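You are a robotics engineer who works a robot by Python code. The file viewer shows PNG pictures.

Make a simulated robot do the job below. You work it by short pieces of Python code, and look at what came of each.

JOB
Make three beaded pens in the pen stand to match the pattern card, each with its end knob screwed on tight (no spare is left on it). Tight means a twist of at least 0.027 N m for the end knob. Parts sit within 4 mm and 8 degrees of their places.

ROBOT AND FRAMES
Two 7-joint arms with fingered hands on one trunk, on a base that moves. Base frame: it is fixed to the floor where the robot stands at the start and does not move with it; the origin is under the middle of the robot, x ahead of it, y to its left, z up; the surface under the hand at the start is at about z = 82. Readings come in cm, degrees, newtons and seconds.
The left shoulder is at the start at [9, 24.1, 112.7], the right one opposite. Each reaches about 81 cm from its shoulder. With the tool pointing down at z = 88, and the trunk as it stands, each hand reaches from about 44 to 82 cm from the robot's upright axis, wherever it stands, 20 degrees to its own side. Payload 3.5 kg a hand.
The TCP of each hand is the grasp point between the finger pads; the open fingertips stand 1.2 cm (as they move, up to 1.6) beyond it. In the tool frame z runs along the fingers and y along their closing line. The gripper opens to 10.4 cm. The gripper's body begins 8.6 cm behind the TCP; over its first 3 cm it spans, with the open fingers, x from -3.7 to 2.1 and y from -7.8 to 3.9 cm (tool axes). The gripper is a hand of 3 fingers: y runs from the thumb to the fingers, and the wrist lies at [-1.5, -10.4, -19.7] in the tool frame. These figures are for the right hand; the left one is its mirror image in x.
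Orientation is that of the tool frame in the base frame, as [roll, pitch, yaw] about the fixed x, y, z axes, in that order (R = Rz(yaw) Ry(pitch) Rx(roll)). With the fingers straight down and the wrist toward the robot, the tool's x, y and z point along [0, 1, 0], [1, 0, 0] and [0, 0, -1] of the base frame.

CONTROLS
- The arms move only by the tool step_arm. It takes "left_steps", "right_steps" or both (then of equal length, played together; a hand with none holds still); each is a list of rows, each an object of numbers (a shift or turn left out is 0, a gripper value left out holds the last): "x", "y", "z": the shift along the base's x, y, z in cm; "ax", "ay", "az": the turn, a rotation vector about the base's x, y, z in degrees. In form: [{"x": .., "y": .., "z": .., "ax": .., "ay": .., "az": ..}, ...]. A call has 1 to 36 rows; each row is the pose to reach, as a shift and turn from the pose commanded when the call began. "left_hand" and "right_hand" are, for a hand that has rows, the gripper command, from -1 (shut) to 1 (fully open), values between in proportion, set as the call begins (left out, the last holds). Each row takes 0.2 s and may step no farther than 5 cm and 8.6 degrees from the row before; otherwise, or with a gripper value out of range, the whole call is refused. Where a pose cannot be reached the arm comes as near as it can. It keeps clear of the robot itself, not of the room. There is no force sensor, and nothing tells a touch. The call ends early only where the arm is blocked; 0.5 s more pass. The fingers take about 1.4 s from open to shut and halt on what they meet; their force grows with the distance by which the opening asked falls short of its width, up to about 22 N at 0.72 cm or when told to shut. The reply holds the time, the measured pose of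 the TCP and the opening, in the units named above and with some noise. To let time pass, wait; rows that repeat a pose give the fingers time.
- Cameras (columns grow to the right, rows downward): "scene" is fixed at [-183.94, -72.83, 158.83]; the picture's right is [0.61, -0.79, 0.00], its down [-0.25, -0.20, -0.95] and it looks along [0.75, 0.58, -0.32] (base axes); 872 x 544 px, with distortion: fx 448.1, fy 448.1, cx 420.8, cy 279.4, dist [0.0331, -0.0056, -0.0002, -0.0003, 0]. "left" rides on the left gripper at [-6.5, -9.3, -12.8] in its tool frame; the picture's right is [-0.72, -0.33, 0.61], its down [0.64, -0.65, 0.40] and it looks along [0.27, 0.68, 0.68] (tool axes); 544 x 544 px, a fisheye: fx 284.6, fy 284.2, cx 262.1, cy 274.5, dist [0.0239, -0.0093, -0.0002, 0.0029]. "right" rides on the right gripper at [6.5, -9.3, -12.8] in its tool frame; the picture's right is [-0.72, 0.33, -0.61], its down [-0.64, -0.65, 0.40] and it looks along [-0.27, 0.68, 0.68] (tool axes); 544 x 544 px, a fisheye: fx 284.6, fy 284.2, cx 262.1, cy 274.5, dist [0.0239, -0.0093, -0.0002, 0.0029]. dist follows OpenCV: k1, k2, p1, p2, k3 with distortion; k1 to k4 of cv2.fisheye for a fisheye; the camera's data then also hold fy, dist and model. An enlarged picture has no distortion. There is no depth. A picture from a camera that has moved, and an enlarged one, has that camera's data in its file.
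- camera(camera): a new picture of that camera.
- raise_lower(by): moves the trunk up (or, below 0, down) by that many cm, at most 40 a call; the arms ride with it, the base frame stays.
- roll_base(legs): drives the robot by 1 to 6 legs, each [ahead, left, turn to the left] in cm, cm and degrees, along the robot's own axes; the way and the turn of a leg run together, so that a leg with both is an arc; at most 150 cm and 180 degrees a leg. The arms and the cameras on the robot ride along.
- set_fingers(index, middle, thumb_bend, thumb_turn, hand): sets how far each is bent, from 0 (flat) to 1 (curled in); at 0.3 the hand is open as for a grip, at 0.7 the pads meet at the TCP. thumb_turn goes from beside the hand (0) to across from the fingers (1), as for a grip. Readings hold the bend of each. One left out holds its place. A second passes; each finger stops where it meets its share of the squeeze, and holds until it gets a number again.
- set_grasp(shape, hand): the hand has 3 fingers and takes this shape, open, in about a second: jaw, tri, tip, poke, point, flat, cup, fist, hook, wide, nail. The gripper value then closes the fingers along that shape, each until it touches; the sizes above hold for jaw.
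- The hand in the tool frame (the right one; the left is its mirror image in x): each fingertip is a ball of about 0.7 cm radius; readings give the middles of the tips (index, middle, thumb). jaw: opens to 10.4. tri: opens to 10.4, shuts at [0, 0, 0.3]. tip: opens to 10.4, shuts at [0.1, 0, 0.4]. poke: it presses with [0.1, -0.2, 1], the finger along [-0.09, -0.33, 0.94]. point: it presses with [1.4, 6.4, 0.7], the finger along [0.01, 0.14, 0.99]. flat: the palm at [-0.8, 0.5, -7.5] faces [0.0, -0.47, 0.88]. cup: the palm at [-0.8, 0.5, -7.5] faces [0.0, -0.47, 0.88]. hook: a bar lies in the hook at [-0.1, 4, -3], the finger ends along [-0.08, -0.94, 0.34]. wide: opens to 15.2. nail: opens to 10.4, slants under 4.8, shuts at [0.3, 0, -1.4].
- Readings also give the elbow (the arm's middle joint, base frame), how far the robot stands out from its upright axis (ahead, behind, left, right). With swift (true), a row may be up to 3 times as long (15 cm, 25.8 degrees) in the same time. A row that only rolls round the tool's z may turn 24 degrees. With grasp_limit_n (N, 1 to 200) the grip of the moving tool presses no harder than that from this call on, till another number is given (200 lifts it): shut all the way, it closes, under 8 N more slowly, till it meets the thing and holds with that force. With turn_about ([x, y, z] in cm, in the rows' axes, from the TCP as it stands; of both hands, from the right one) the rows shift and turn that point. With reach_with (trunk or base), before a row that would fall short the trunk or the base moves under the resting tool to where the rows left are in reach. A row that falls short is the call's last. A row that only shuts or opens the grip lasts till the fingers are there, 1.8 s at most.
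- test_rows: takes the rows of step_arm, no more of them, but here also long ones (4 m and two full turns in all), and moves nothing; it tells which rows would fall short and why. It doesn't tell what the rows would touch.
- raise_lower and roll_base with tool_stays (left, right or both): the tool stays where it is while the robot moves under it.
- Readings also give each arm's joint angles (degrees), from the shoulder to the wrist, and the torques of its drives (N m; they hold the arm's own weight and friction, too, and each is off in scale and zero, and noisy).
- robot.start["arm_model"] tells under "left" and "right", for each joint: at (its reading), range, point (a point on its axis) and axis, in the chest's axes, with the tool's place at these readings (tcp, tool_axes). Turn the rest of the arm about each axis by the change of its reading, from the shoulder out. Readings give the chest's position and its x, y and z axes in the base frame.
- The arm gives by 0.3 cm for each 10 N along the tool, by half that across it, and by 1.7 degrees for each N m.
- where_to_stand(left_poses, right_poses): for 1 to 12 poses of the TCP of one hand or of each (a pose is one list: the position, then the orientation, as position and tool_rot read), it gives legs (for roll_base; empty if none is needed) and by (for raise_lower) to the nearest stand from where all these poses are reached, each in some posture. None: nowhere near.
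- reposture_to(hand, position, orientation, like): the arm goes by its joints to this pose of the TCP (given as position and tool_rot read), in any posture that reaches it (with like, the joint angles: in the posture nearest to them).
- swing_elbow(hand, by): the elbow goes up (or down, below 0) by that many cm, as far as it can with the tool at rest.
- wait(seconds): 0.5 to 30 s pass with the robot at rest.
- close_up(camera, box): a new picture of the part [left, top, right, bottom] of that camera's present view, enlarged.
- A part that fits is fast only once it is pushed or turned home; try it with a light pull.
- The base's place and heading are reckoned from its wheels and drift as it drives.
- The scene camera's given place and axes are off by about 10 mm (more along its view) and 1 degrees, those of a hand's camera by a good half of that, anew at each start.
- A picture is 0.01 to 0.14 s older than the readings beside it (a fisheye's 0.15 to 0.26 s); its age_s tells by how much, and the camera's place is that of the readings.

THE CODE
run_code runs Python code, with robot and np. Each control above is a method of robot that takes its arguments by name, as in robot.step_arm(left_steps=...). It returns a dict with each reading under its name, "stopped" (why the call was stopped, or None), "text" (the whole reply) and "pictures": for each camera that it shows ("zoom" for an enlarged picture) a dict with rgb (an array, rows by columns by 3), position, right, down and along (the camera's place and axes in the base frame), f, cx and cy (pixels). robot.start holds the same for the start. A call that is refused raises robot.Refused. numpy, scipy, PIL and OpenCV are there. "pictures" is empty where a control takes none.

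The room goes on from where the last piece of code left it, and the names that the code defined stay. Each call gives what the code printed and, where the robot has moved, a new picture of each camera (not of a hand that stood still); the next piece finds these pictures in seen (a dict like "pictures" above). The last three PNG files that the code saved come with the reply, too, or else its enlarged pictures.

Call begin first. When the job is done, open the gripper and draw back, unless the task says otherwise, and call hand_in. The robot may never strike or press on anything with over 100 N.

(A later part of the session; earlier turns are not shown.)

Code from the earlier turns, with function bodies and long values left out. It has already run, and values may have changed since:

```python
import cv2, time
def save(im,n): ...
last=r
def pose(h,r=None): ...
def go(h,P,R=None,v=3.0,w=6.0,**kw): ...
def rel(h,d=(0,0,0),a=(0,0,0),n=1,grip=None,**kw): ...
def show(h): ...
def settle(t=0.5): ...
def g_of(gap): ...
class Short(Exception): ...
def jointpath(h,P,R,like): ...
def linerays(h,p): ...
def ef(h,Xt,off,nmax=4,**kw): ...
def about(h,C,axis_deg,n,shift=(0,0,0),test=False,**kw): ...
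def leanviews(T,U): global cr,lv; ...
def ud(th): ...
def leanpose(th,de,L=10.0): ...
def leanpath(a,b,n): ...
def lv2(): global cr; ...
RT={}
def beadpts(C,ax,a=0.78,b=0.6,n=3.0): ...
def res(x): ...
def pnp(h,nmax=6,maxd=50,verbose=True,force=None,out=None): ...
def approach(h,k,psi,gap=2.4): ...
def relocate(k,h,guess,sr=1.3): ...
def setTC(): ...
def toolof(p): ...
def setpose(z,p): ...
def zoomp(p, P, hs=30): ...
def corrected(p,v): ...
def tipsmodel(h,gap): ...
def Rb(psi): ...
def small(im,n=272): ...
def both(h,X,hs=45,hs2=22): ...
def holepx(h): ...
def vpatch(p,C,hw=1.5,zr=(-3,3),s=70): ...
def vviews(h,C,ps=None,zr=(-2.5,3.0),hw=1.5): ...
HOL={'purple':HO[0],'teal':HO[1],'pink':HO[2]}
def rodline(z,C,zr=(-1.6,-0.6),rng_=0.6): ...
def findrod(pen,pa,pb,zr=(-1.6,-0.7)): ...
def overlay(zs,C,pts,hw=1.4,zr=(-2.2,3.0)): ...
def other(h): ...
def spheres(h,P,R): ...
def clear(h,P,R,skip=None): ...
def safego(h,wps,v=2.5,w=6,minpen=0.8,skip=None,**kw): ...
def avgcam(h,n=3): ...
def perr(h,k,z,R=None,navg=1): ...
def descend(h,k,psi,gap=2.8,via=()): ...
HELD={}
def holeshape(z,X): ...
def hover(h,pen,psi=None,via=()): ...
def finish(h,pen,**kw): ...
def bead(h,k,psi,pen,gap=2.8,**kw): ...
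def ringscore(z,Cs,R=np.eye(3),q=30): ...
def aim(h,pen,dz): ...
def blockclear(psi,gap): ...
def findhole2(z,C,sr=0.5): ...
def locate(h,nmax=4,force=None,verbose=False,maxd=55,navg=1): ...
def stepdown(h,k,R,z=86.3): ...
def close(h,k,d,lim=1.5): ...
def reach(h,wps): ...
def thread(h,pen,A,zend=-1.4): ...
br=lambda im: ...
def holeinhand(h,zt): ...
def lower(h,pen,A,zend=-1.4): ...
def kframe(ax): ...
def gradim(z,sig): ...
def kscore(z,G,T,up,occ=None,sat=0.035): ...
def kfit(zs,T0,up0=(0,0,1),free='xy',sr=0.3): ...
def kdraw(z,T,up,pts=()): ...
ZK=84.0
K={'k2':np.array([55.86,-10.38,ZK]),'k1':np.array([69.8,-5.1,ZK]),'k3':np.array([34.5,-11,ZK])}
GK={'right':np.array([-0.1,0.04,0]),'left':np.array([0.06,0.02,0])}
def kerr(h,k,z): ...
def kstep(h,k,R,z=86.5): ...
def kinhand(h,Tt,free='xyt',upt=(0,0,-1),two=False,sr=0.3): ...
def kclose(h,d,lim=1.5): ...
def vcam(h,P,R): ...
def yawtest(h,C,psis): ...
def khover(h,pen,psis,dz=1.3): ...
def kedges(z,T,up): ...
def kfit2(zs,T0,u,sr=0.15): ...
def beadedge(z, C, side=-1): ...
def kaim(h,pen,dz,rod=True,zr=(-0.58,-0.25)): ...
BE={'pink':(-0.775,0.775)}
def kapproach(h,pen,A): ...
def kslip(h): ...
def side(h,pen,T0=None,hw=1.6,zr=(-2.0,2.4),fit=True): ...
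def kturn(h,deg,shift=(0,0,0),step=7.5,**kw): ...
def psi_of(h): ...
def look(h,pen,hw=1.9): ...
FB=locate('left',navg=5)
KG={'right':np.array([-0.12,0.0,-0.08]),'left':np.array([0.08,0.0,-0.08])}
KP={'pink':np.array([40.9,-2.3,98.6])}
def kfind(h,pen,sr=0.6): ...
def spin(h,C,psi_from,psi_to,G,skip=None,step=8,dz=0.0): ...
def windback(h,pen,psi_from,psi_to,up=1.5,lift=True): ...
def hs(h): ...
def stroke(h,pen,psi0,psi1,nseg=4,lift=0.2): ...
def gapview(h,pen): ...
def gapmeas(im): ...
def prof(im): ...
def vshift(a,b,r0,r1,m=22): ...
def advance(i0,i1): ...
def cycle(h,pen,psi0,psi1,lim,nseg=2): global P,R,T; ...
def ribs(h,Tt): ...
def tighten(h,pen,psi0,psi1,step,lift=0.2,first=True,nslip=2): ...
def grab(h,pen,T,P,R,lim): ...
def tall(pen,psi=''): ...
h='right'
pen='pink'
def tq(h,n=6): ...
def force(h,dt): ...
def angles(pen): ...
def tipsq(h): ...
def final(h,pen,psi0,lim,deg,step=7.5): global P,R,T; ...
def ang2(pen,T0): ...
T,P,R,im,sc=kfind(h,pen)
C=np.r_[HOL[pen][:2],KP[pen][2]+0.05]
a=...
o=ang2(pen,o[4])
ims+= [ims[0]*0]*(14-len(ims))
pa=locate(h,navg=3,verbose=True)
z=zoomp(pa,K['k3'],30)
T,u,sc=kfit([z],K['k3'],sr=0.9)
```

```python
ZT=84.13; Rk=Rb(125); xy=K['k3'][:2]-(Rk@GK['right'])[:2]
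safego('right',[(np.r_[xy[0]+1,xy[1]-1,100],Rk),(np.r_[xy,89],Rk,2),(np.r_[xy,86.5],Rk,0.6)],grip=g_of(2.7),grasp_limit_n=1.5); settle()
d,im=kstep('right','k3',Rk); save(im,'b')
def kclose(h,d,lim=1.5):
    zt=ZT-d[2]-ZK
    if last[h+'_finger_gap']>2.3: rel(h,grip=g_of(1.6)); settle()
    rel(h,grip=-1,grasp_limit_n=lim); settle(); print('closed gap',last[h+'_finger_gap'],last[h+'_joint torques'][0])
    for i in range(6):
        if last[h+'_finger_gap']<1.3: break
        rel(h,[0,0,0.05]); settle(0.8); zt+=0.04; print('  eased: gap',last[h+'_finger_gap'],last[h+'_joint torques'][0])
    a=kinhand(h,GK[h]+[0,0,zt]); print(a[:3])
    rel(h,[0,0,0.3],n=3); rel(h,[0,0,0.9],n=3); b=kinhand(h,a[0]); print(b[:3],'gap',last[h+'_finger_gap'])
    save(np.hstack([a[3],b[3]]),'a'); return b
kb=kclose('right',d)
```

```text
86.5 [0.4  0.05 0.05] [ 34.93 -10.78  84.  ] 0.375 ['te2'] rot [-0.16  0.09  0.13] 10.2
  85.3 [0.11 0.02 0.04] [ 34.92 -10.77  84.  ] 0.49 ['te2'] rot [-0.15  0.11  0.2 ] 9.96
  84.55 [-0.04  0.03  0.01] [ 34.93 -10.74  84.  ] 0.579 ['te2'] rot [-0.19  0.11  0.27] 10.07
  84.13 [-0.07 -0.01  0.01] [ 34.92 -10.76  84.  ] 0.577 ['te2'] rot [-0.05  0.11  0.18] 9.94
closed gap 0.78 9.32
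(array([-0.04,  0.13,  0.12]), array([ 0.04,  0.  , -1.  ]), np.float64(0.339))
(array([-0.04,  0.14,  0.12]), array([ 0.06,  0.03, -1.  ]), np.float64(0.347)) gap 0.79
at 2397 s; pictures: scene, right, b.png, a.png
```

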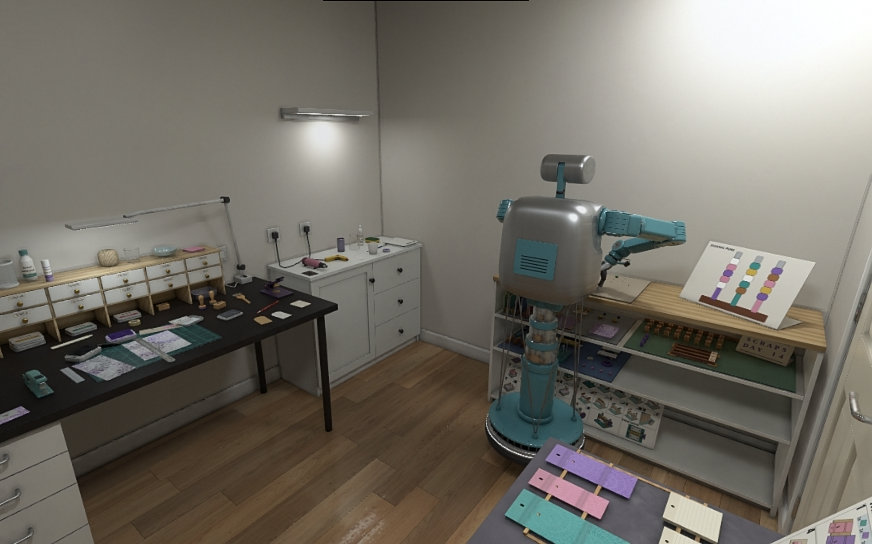

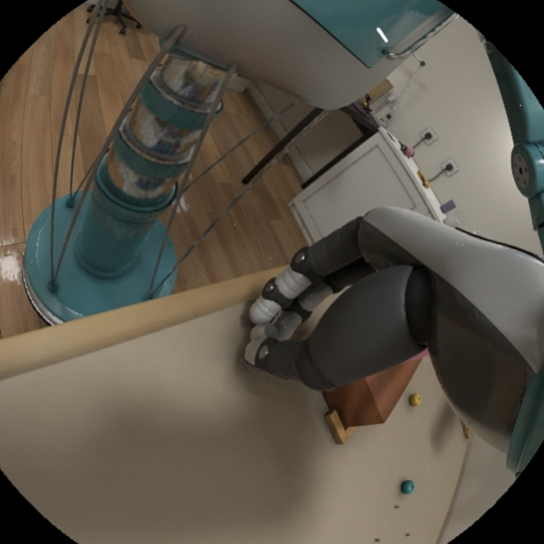

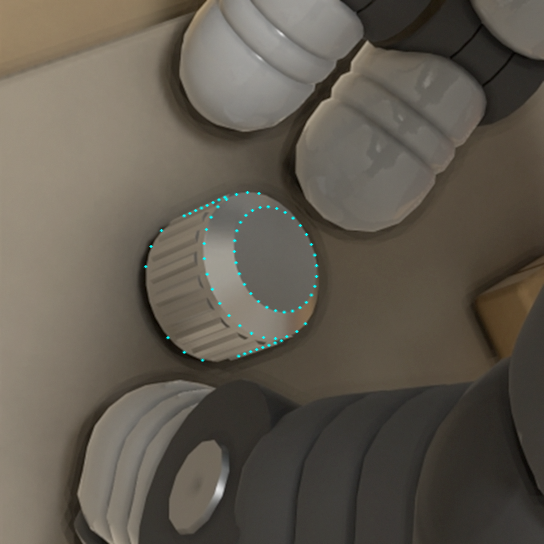

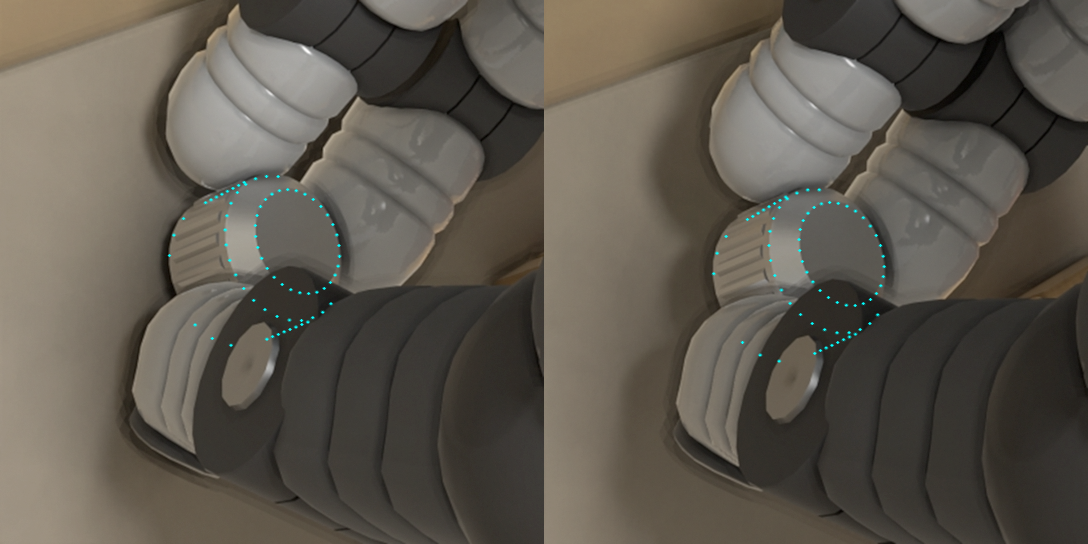

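```python
KT=np.array([-0.05,0.14,0.14]); KU=np.array([0,0,-1.]); HELD['right']=('k3',0.14)
P,R=pose('right')
safego('right',[(P+[0,-0.5,3],None,1.0),(np.array([36,-12,102]),None,2)])
khover('right','teal',[150,180]); show('right'); FB=locate('left',navg=5)
pb=locate('left',navg=2); pa=locate('right',navg=3); C=np.r_[HOL['teal'][:2],97.67]
zs=(zoomp(pa,C+[0,0,0.8],42),zoomp(pb,C+[0,0,0.8],45))
o=[rodline(z,C,r_,0.8) for z,r_ in zip(zs,((-0.58,-0.25),(-0.52,-0.25)))]; xy=np.linalg.solve([n[:2] for _,n,_,_ in o],[n[:2]@Y[:2] for Y,n,_,_ in o]); print(xy,[a[2:] for a in o],RT['teal'])
save(overlay(zs,C,[(np.r_[xy,97.67],(0,255,0))],hw=1.9,zr=(-2,3.4)),'a')
```

```text
right [41.25, 4.37, 100.57] [179.7, 0.0, -89.7] gap 0.79 q [94.5, -9.6, -96.6, 49.3, 125.2, -103.5, -119.2] chest [3.62, -0.02, 124.16] t 2403.3
[40.37  4.47] [(np.float32(3.5621843), np.float32(2.606937)), (np.float32(7.4776583), np.float32(2.24753))] [41.04  4.32 97.67]
at 2403 s; pictures: scene, right, a.png
```

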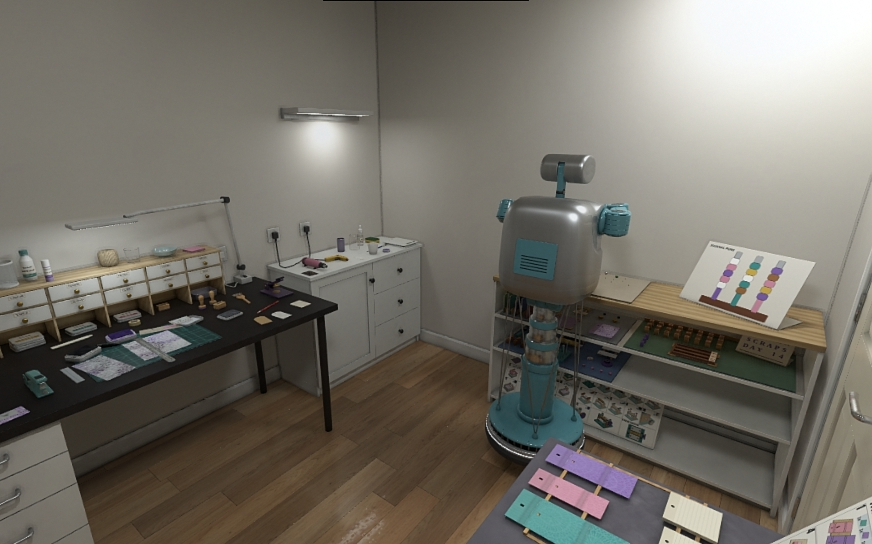

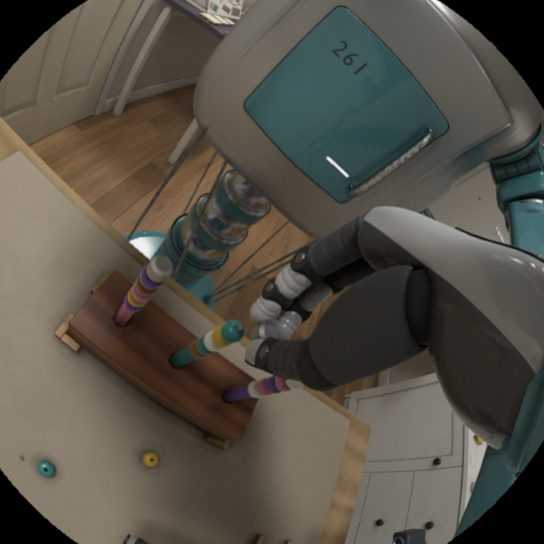

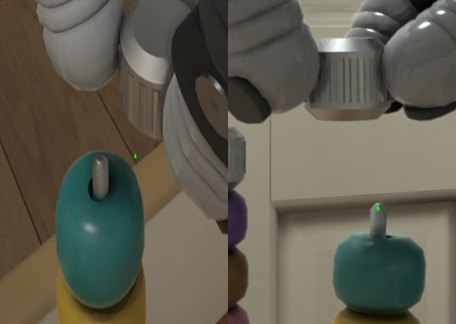

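```python
es=[vpatch(z,C)[1][:2] for z in zs]; RT['teal']=C+np.r_[np.linalg.solve(es,[-0.22,0.6]),0]; print(RT['teal'])
_rodline=rodline
def rodline(z,C,zr=(-1.6,-0.6),rng_=0.6): return _rodline(z,C,zr,min(rng_,0.22))
A=kaim('right','teal',1.3); RT['teal']=A['X']; i1=A['im']
rel('right',A['d']*0.9,n=3); settle(); A=kaim('right','teal',1.3); RT['teal']=A['X']; print(BE)
za,zb=A['zs']; print(kfit([zb],A['T'],free='xyzt',sr=0.075), kfit([za],A['T'],free='xyt',sr=0.075))
save(np.hstack([i1,A['im']]),'a')
```

```text
[40.1   3.93 97.67]
rod [40.09  3.92 97.67] [6.4, 5.7] | top in hand [-0.01  0.07  0.07] [0.3  0.32] | need [-0.9  -0.66 -0.17] 1 3
rod [40.06  3.87 97.67] [7.2, 5.5] | top in hand [0.04 0.02 0.11] [0.3  0.27] | need [-0.2   0.02  0.05] 1 3
{'pink': (-0.775, 0.775), 'teal': (np.float64(-0.785), np.float64(0.795))}
(array([ 40.34,   3.89, 100.24]), array([0.06, 0.02, 1.  ]), np.float64(0.254)) (array([ 40.17,   3.93, 100.22]), array([ 0.01, -0.02,  1.  ]), np.float64(0.308))
at 2405 s; pictures: scene, right, a.png
```

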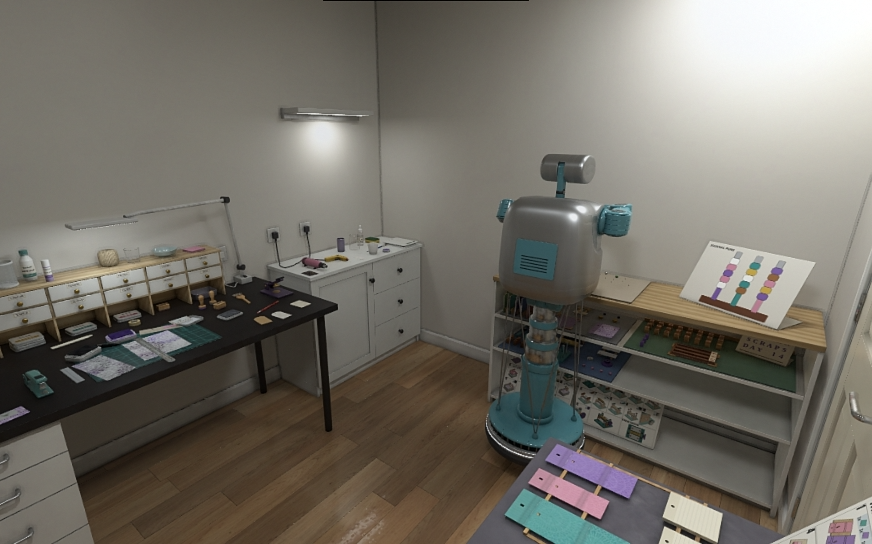

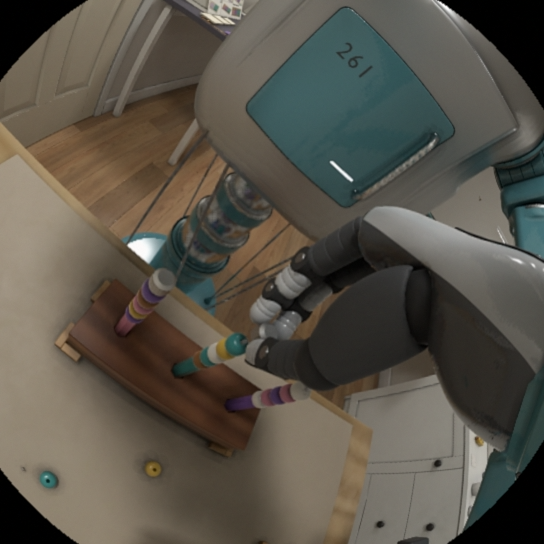

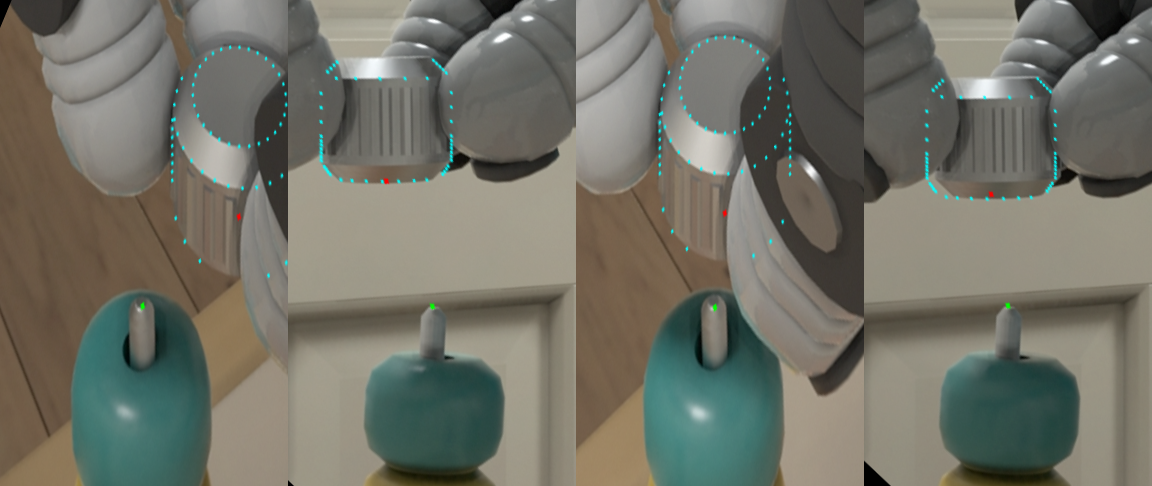

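```python
KT=np.array([0.0,0.06,0.1]); A=kapproach('right','teal',A); i1=A['im']
assert A['dz']<0.3 and np.linalg.norm(A['d'][:2])<=0.07
def klower(h,pen,A):
    s0=kslip(h); ims=[]; z0=A['dz']-A['d'][2]
    for i in range(6):
        rel(h,[0,0,-(z0+0.08) if i==0 else -0.1],n=2); settle(); s=kslip(h); ims.append(look(h,pen))
        print(i,'slip',s-s0,'tq',last[h+'_joint torques'][:4])
        if np.linalg.norm(s-s0)>0.05: break
    return s0,ims
s0,ims=klower('right','teal',A); save(np.hstack([cv2.resize(i1,None,fx=315/i1.shape[0],fy=315/i1.shape[0])]+ims[-4:]),'a')
```

```text
rod [40.04  3.84 97.67] [-0.04  0.  ] | top in hand [0.03 0.04 0.21] [0.3  0.28] | need [-0.07 -0.01  0.01] 1 3
rod [40.07  3.9  97.67] [0.03 0.  ] | top in hand [0.02 0.06 0.13] [0.29 0.28] | need [-0.02 -0.05  0.02] 1 3
0 slip [-0.03 -0.04  0.  ] tq [11.97, 0.07, 6.4, 0.76]
1 slip [-0.03 -0.04 -0.  ] tq [11.92, -0.14, 5.97, 0.59]
2 slip [-0.04 -0.03  0.  ] tq [12.01, -0.03, 5.73, 0.63]
at 2411 s; pictures: scene, right, a.png
```

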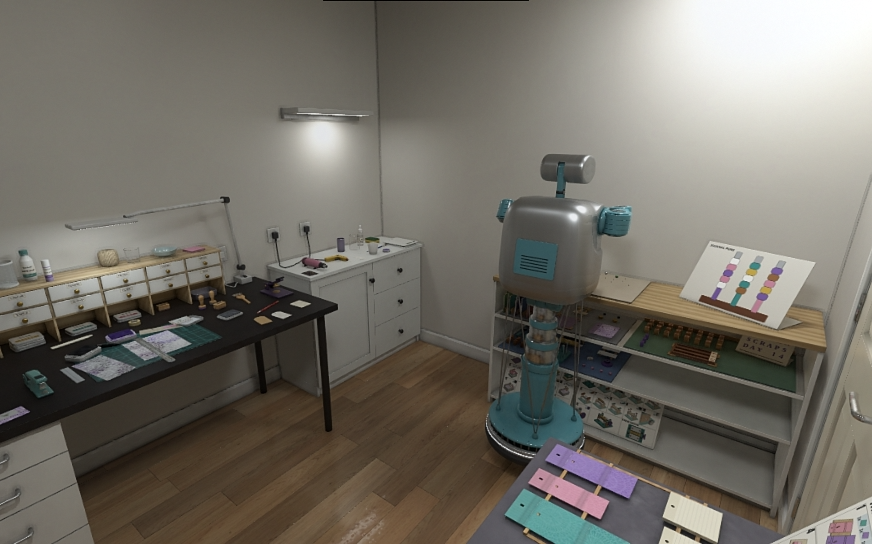

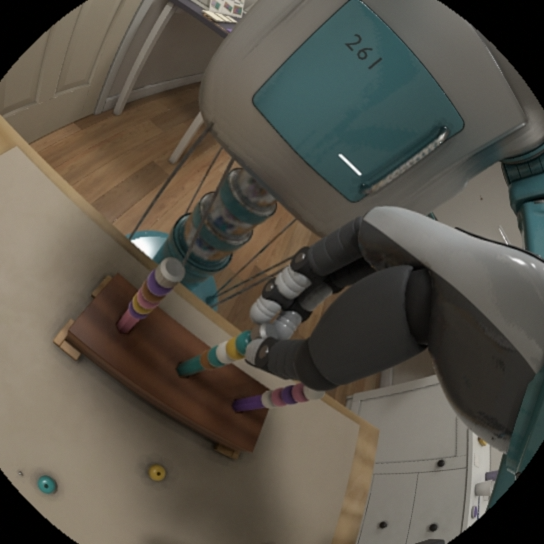

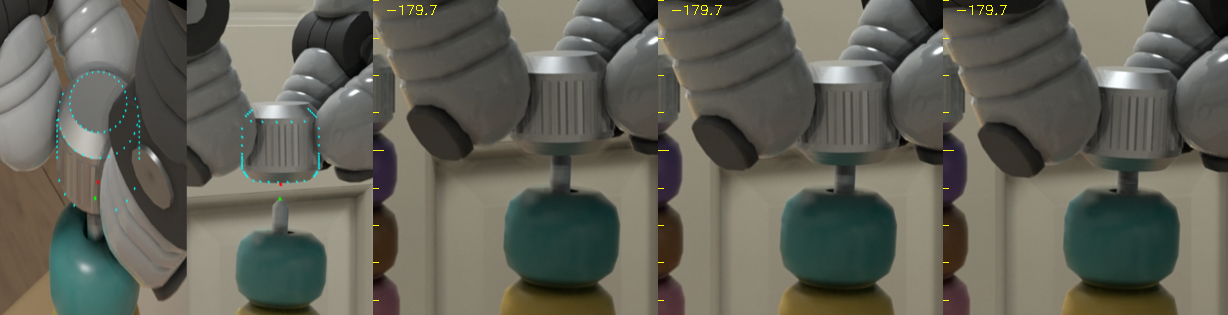

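```python
h='right'; pen='teal'
def kfirst(h,pen,psi0,psi1):
    s0=kslip(h); rel(h,[0,0,-0.1],n=2); rel(h,grip=-1,grasp_limit_n=3); settle(); ims=[look(h,pen)]; print('slip',kslip(h)-s0)
    sh=(HOL[pen]-RT[pen])[:2]*0.8; n=6; da=(psi1-psi0)/n
    for i in range(n):
        kturn(h,da,np.r_[sh/2 if i<2 else [0,0],-0.025]); settle(); s=kslip(h)-s0; ims.append(look(h,pen)); print(psi_of(h),pose(h)[0],'slip',s,tipsq(h))
        if abs(s[0])>0.35: print('knob wanders'); save(np.hstack(ims),'a'); raise Short()
    save(np.hstack(ims[:1]+ims[-5:]),'a')
    i0=look(h,pen); rel(h,[0,0,0.45],n=4); settle(); i1=look(h,pen); rel(h,[0,0,-0.35],n=3); settle(); save(np.hstack([i0,i1,look(h,pen)]),'b')
kfirst(h,pen,180,-48)
```

```text
slip [-0.03  0.12  0.  ]
142.4 [40.49  3.86 98.79] slip [ 0.01  0.08 -0.  ] (2.13, -0.08)
104.3 [40.72  3.7  98.74] slip [-0.    0.09 -0.  ] (2.13, -0.08)
66.3 [40.64  3.9  98.67] slip [-0.04  0.12 -0.  ] (2.13, -0.08)
28.3 [40.64  3.84 98.52] slip [-0.06  0.14  0.  ] (2.13, -0.08)
-9.6 [40.59  3.82 98.5 ] slip [-0.06  0.15 -0.  ] (2.13, -0.08)
-47.5 [40.62  3.91 98.51] slip [-0.05  0.14 -0.  ] (2.13, -0.08)
at 2427 s; pictures: scene, right, a.png, b.png
```

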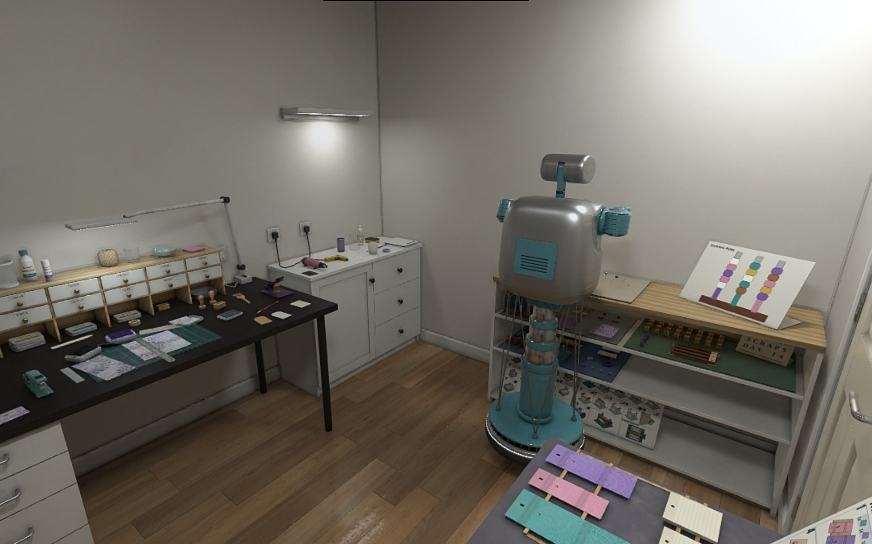

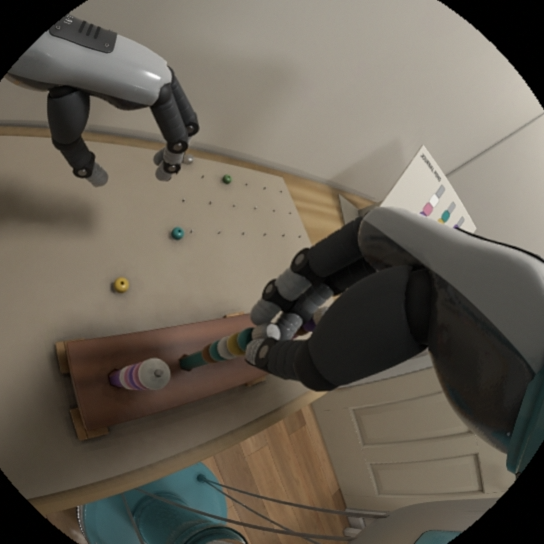

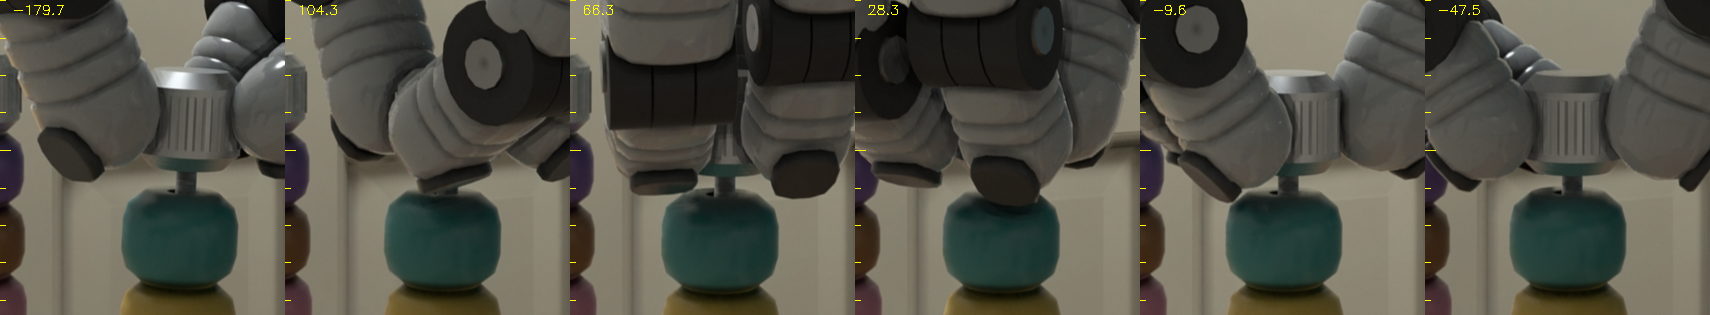

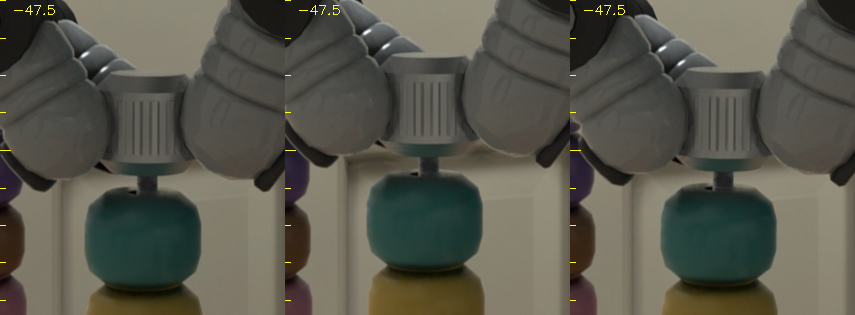

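```python
def stroke(h,pen,psi0,psi1,nseg=4,lift=0.2):
    C=np.r_[HOL[pen][:2],KP[pen][2]+lift]; ims=[look(h,pen)]; print('grip',tipsq(h),end=' ')
    go(h,C-Rb(psi0)@KG[h],Rb(psi0),v=0.2); ps=np.linspace(psi0,psi1,nseg+1)
    for a,b in zip(ps[:-1],ps[1:]):
        spin(h,C,a,b,KG[h],skip=pen); q=tipsq(h); print(q,end=' ')
        if q[0]<1.6 or abs(q[1])>0.75: print('grip wanders'); break
        ims.append(look(h,pen))
    print(); rel(h,[0,0,-lift],n=2); save(np.hstack(ims),'a'); return b
KG['right']=np.array([-0.07,0.0,-0.1])
rel(h,[0,0,-0.08]); KP[pen]=np.array([40.7,3.9,98.68]); HELD.pop(h,None)
windback(h,pen,-48,180); T,P,R,im,sc=kfind(h,pen); KP[pen]=T; GV=[gapview(h,pen)]; save(im,'c'); assert sc>0.3
for i in range(3): cycle(h,pen,180,-48,3.5,nseg=4)
save(np.hstack(GV[-4:]),'b')
```

```text
knob [40.6   3.83 98.71] ray miss 0.13 0.46 0.5
 pre-close [-0.08  0.03  0.14] 0.444
 pre-close [-0.07  0.01  0.02] 0.447
grip (2.31, 0.0) (2.31, 0.0) (2.31, 0.0) (2.36, 0.0) (2.36, 0.0) 
knob [40.88  3.73 98.65] ray miss 0.17 0.42 0.42
advance [0.046]
 pre-close [-0.02 -0.05  0.26] 0.442
 pre-close [-0.01  0.1   0.14] 0.458
grip (2.1, -0.13) (2.1, -0.13) (2.02, -0.02) (2.05, -0.02) (2.16, -0.13) 
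knob [40.72  3.71 98.6 ] ray miss 0.23 0.44 0.43
advance [0.046, 0.039]
 pre-close [-0.04  0.08  0.12] 0.462
 pre-close [0.14 0.02 0.06] 0.454
grip (2.11, -0.06) (2.24, 0.02) (2.24, 0.02) (2.06, 0.02) (2.07, 0.02) 
knob [40.81  3.7  98.56] ray miss 0.15 0.43 0.42
advance [0.046, 0.039, 0.051]
at 2528 s; pictures: scene, right, c.png, a.png, b.png
```

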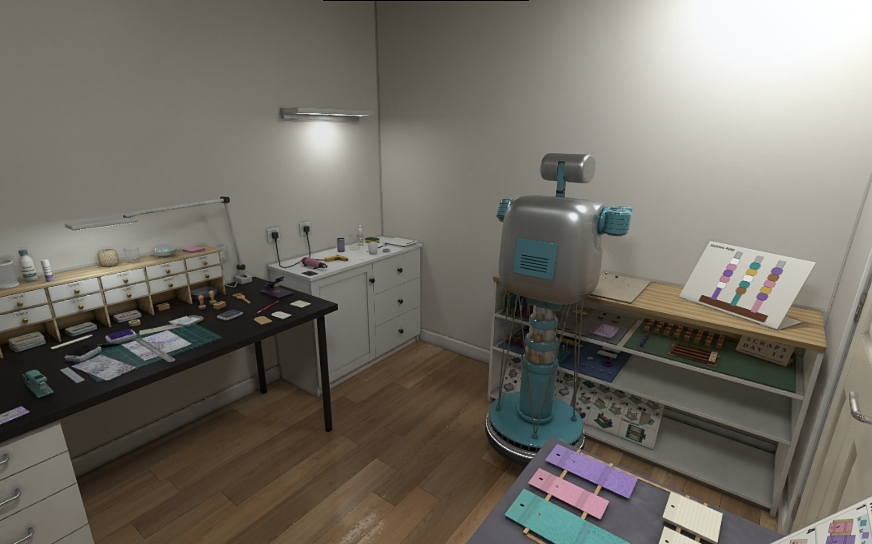

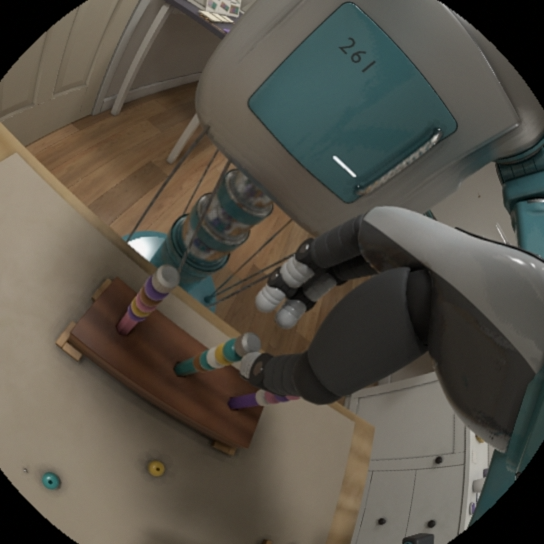

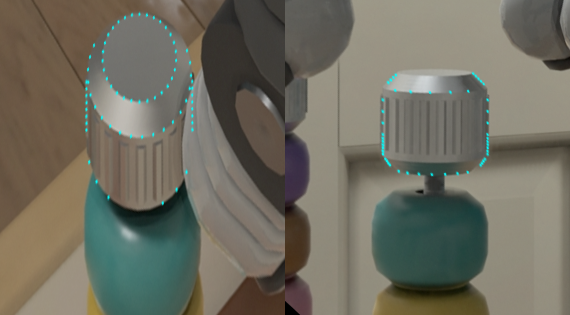

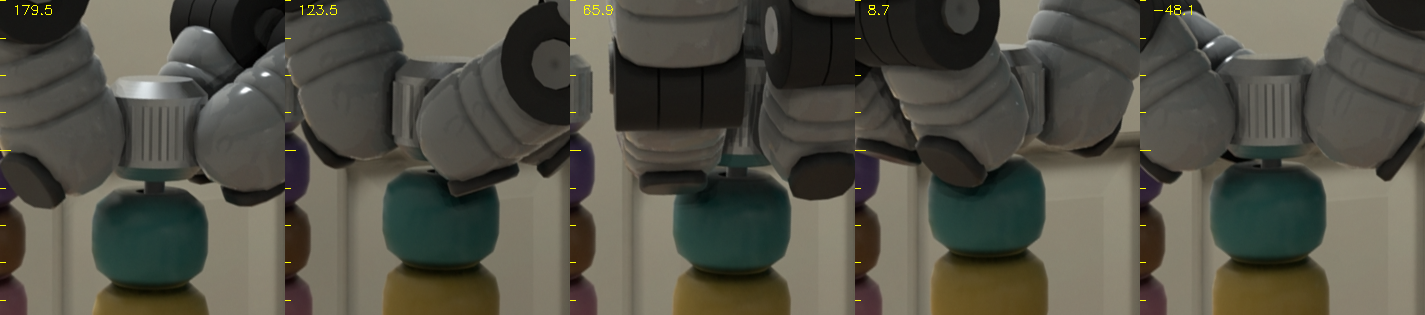

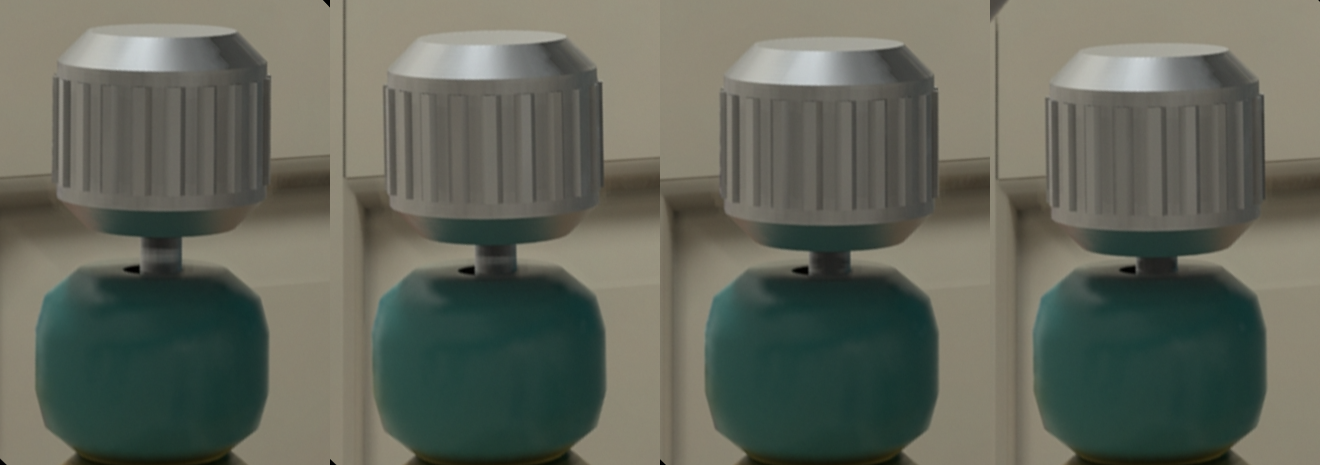

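```python
for i in range(4):
    cycle(h,pen,180,-48,3.5,nseg=5)
    if advance(GV[-2],GV[-1])<0.022: break
save(np.hstack(GV[-4:]),'b')
```

```text
pre-close [-0.08  0.14 -0.02] 0.417
 pre-close [-0.05  0.07 -0.06] 0.425
grip (2.09, -0.16) (2.11, -0.26) (2.15, -0.02) (2.1, -0.12) (2.1, -0.12) (2.1, -0.11) 
knob [40.81  3.89 98.53] ray miss 0.12 0.44 0.48
advance [0.046, 0.039, 0.051, 0.052]
 pre-close [-0.05  0.09 -0.05] 0.469
grip (2.2, -0.25) (2.2, -0.25) (2.2, -0.25) (2.2, -0.25) (2.2, -0.25) (2.2, -0.25) 
knob [40.73  3.71 98.49] ray miss 0.13 0.41 0.47
advance [0.046, 0.039, 0.051, 0.052, 0.035]
 pre-close [-0.05  0.03  0.21] 0.447
 pre-close [-0.13  0.09 -0.12] 0.43
grip (2.12, 0.05) (2.17, -0.06) (2.14, -0.06) (2.12, -0.13) (2.18, 0.05) (2.1, 0.05) 
knob [40.68  3.9  98.47] ray miss 0.16 0.43 0.47
advance [0.046, 0.039, 0.051, 0.052, 0.035, 0.023]
 pre-close [-0.1   0.15  0.08] 0.424
 pre-close [ 0.07 -0.05  0.03] 0.424
grip (2.28, 0.25) (2.17, 0.02) (2.15, -0.26) (2.15, -0.26) (2.21, -0.01) (2.16, 0.09) 
knob [40.8   3.87 98.47] ray miss 0.11 0.38 0.44
advance [0.046, 0.039, 0.051, 0.052, 0.035, 0.023, -0.009]
at 2646 s; pictures: scene, a.png, b.png
```

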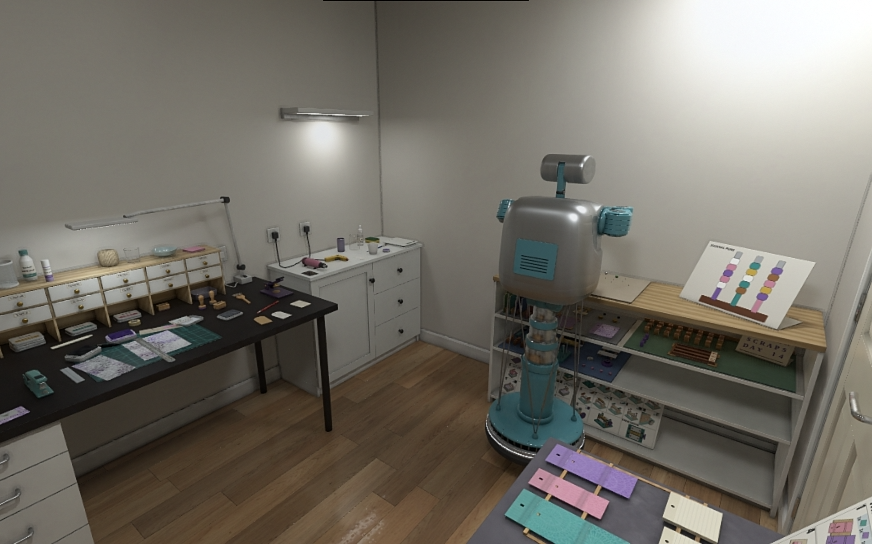

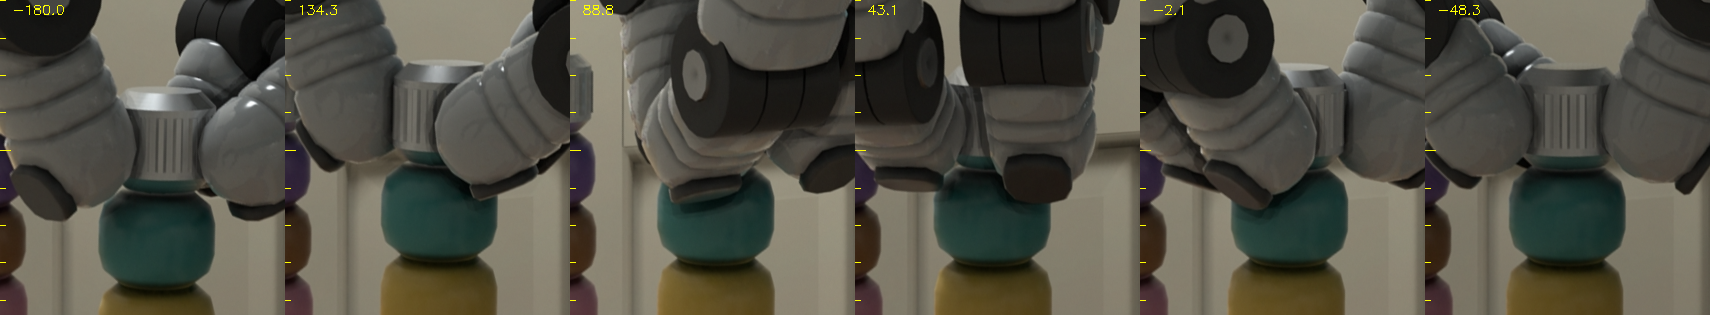

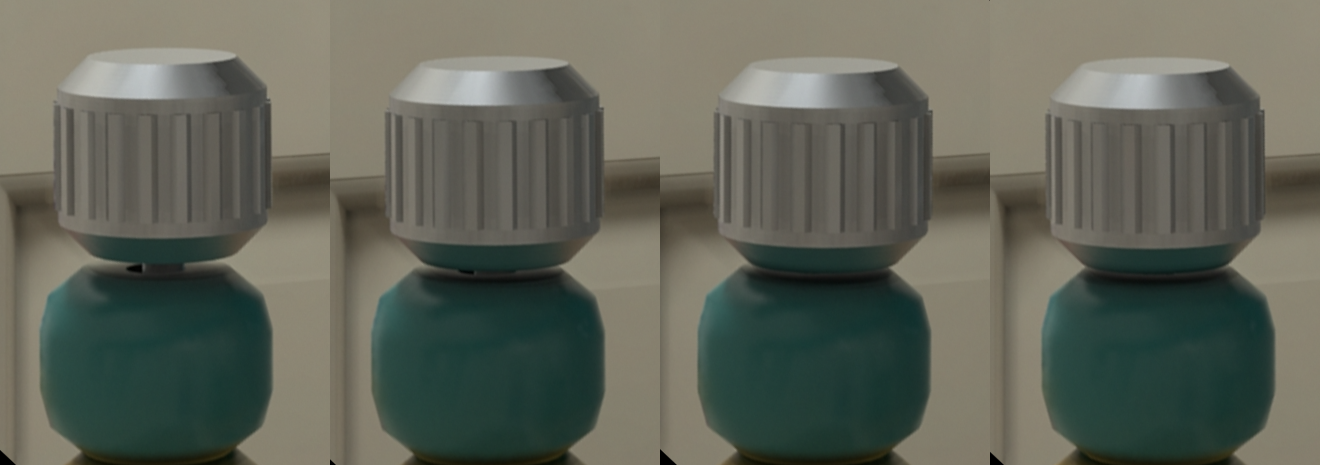

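```python
def barrel(pen):
    Cb=np.r_[HOL[pen][:2],88.0]; D=np.linalg.norm(Cb-FB['position']); zb=zoomp(FB,Cb,int(np.clip(600/D,14,40))); ib,e,s2,_=vpatch(zb,Cb,1.0,(-0.15,0.15),150)
    f=np.log(cv2.GaussianBlur(ib.astype(np.float32),(0,0),1).mean(0)+10); gp=np.sqrt((np.gradient(f,axis=0)**2).sum(1))
    iL=np.argmax(gp*((s2>-0.95)&(s2<-0.4))); iR=np.argmax(gp*((s2>s2[iL]+1.1)&(s2<s2[iL]+1.45))); iE=np.argmax(gp*((s2>s2[iL]+0.1)&(s2<s2[iR]-0.15)))
    return round(float(s2[iE]-s2[iL]),3),ib
def final(h,pen,psi0,lim,deg,step=5):
    global T,P,R
    T,P,R,im,sc=kfind(h,pen); KP[pen]=T
    if sc<0.33: save(im,'c'); raise Short()
    grab(h,pen,T,P,R,3.5); C=np.r_[HOL[pen][:2],KP[pen][2]+0.05]; go(h,C-Rb(psi0)@KG[h],Rb(psi0),v=0.2)
    rel(h,grip=-1,grasp_limit_n=lim); settle(); a=psi0; b=barrel(pen); bs=[b[1]]; ims=[look(h,pen)]; print('start',tipsq(h),b[0])
    for i in range(int(round(deg/step))):
        about(h,pose(h)[0]+pose(h)[1]@KG[h],[0,0,-step],2); a-=step; q=tipsq(h)
        if q[0]<1.7 or abs(q[1])>0.7: print(' grip wanders',q); break
        b=barrel(pen); bs.append(b[1]); print(' ',a,q,b[0],end='')
        if i%4==3: ims.append(look(h,pen))
    rel(h,grip=g_of(2.8)); settle(); b=barrel(pen); bs.append(b[1]); print('\nopen',b[0]); save(np.vstack(bs),'a'); save(np.hstack(ims),'b'); return a
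KG['right']=np.array([-0.05,0.0,-0.15])
a=final(h,pen,180,7,65)
```

```text
knob [40.78  3.87 98.46] ray miss 0.14 0.38 0.44
 pre-close [-0.1   0.09  0.04] 0.43
 pre-close [-0.03  0.01  0.05] 0.429
start (2.16, 0.13) 0.46
  175 (2.16, 0.13) 0.46  170 (2.08, 0.13) 0.46  165 (2.11, 0.08) 0.447  160 (2.11, 0.08) 0.447  155 (2.11, 0.08) 1.067  150 (2.04, -0.07) 1.067  145 (2.16, 0.1) 1.06  140 (2.13, 0.16) 1.053  135 (2.13, 0.16) 1.053  130 (2.19, 0.05) 1.053  125 (2.19, 0.05) 1.053  120 (2.17, 0.05) 1.053  115 (2.12, -0.01) 1.047
open 0.467
at 2668 s; pictures: scene, right, a.png, b.png
```

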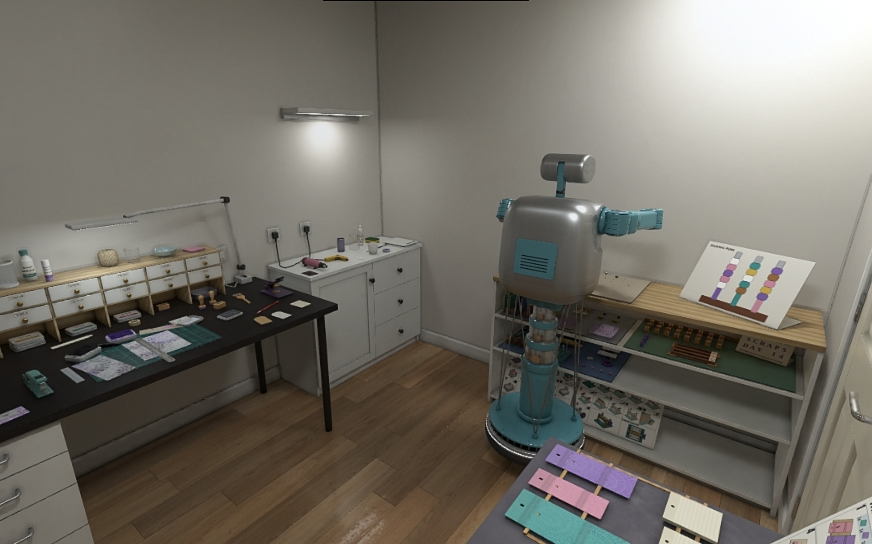

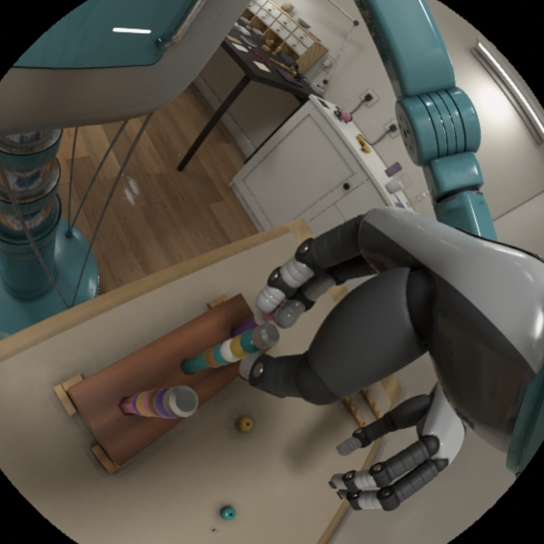

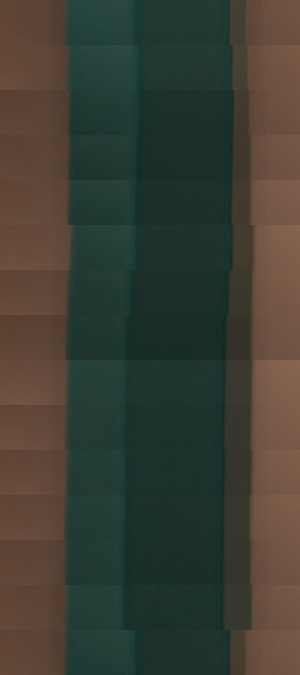

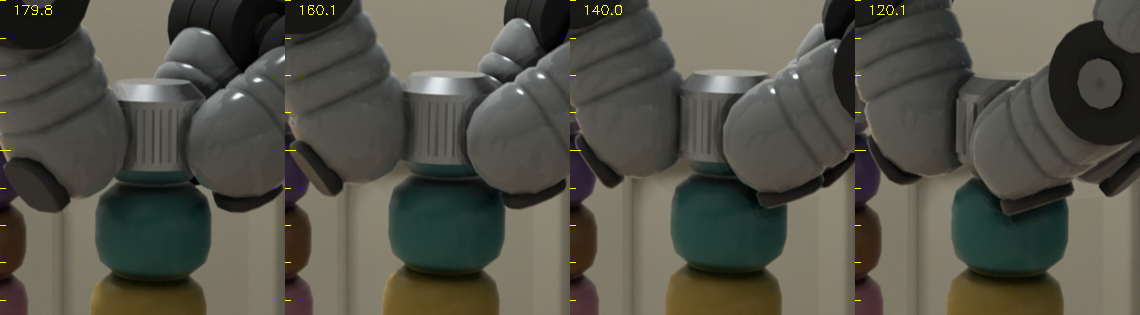

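```python
rel(h,[0,0,1.5],n=2); windback(h,pen,a,180,lift=False); a=final(h,pen,180,7,55)
rel(h,[0,0,3.8],n=3); RT['teal']=np.r_[KP['teal'][:2],97.67]
safego(h,[(np.array([46,-6,102]),Rb(80)),(np.array([58,-14,98]),Rb(45))]); settle(); show('right'); show('left')
```

```text
knob [40.65  3.98 98.48] ray miss 0.05 0.46 0.43
 pre-close [-0.12  0.06 -0.23] 0.453
 pre-close [0.06 0.05 0.11] 0.446
start (2.05, -0.1) 0.467
  175 (1.97, -0.1) 0.467  170 (1.98, -0.22) 0.467  165 (1.98, -0.22) 0.46  160 (1.98, -0.22) 0.46  155 (1.98, -0.22) 0.433  150 (1.98, -0.22) 1.067  145 (1.98, -0.22) 1.073  140 (2.09, -0.22) 1.067  135 (1.91, -0.29) 1.053  130 (1.91, -0.29) 1.053  125 (1.95, -0.49) 1.04
open 0.5
right [58.11, -14.34, 97.94] [179.6, -0.2, 134.7] gap 2.76 q [101.1, 37.5, -110.1, 85.7, 94.0, -36.3, 2.9] chest [3.67, -0.01, 123.96] t 2696.0
left [56.93, 8.08, 93.19] [152.9, 0.1, -2.0] gap 4.12 q [71.0, 21.1, -71.2, 41.3, 134.1, -70.3, -93.2] chest [3.67, -0.01, 123.96] t 2696.0
at 2696 s; pictures: scene, right, a.png, b.png
```

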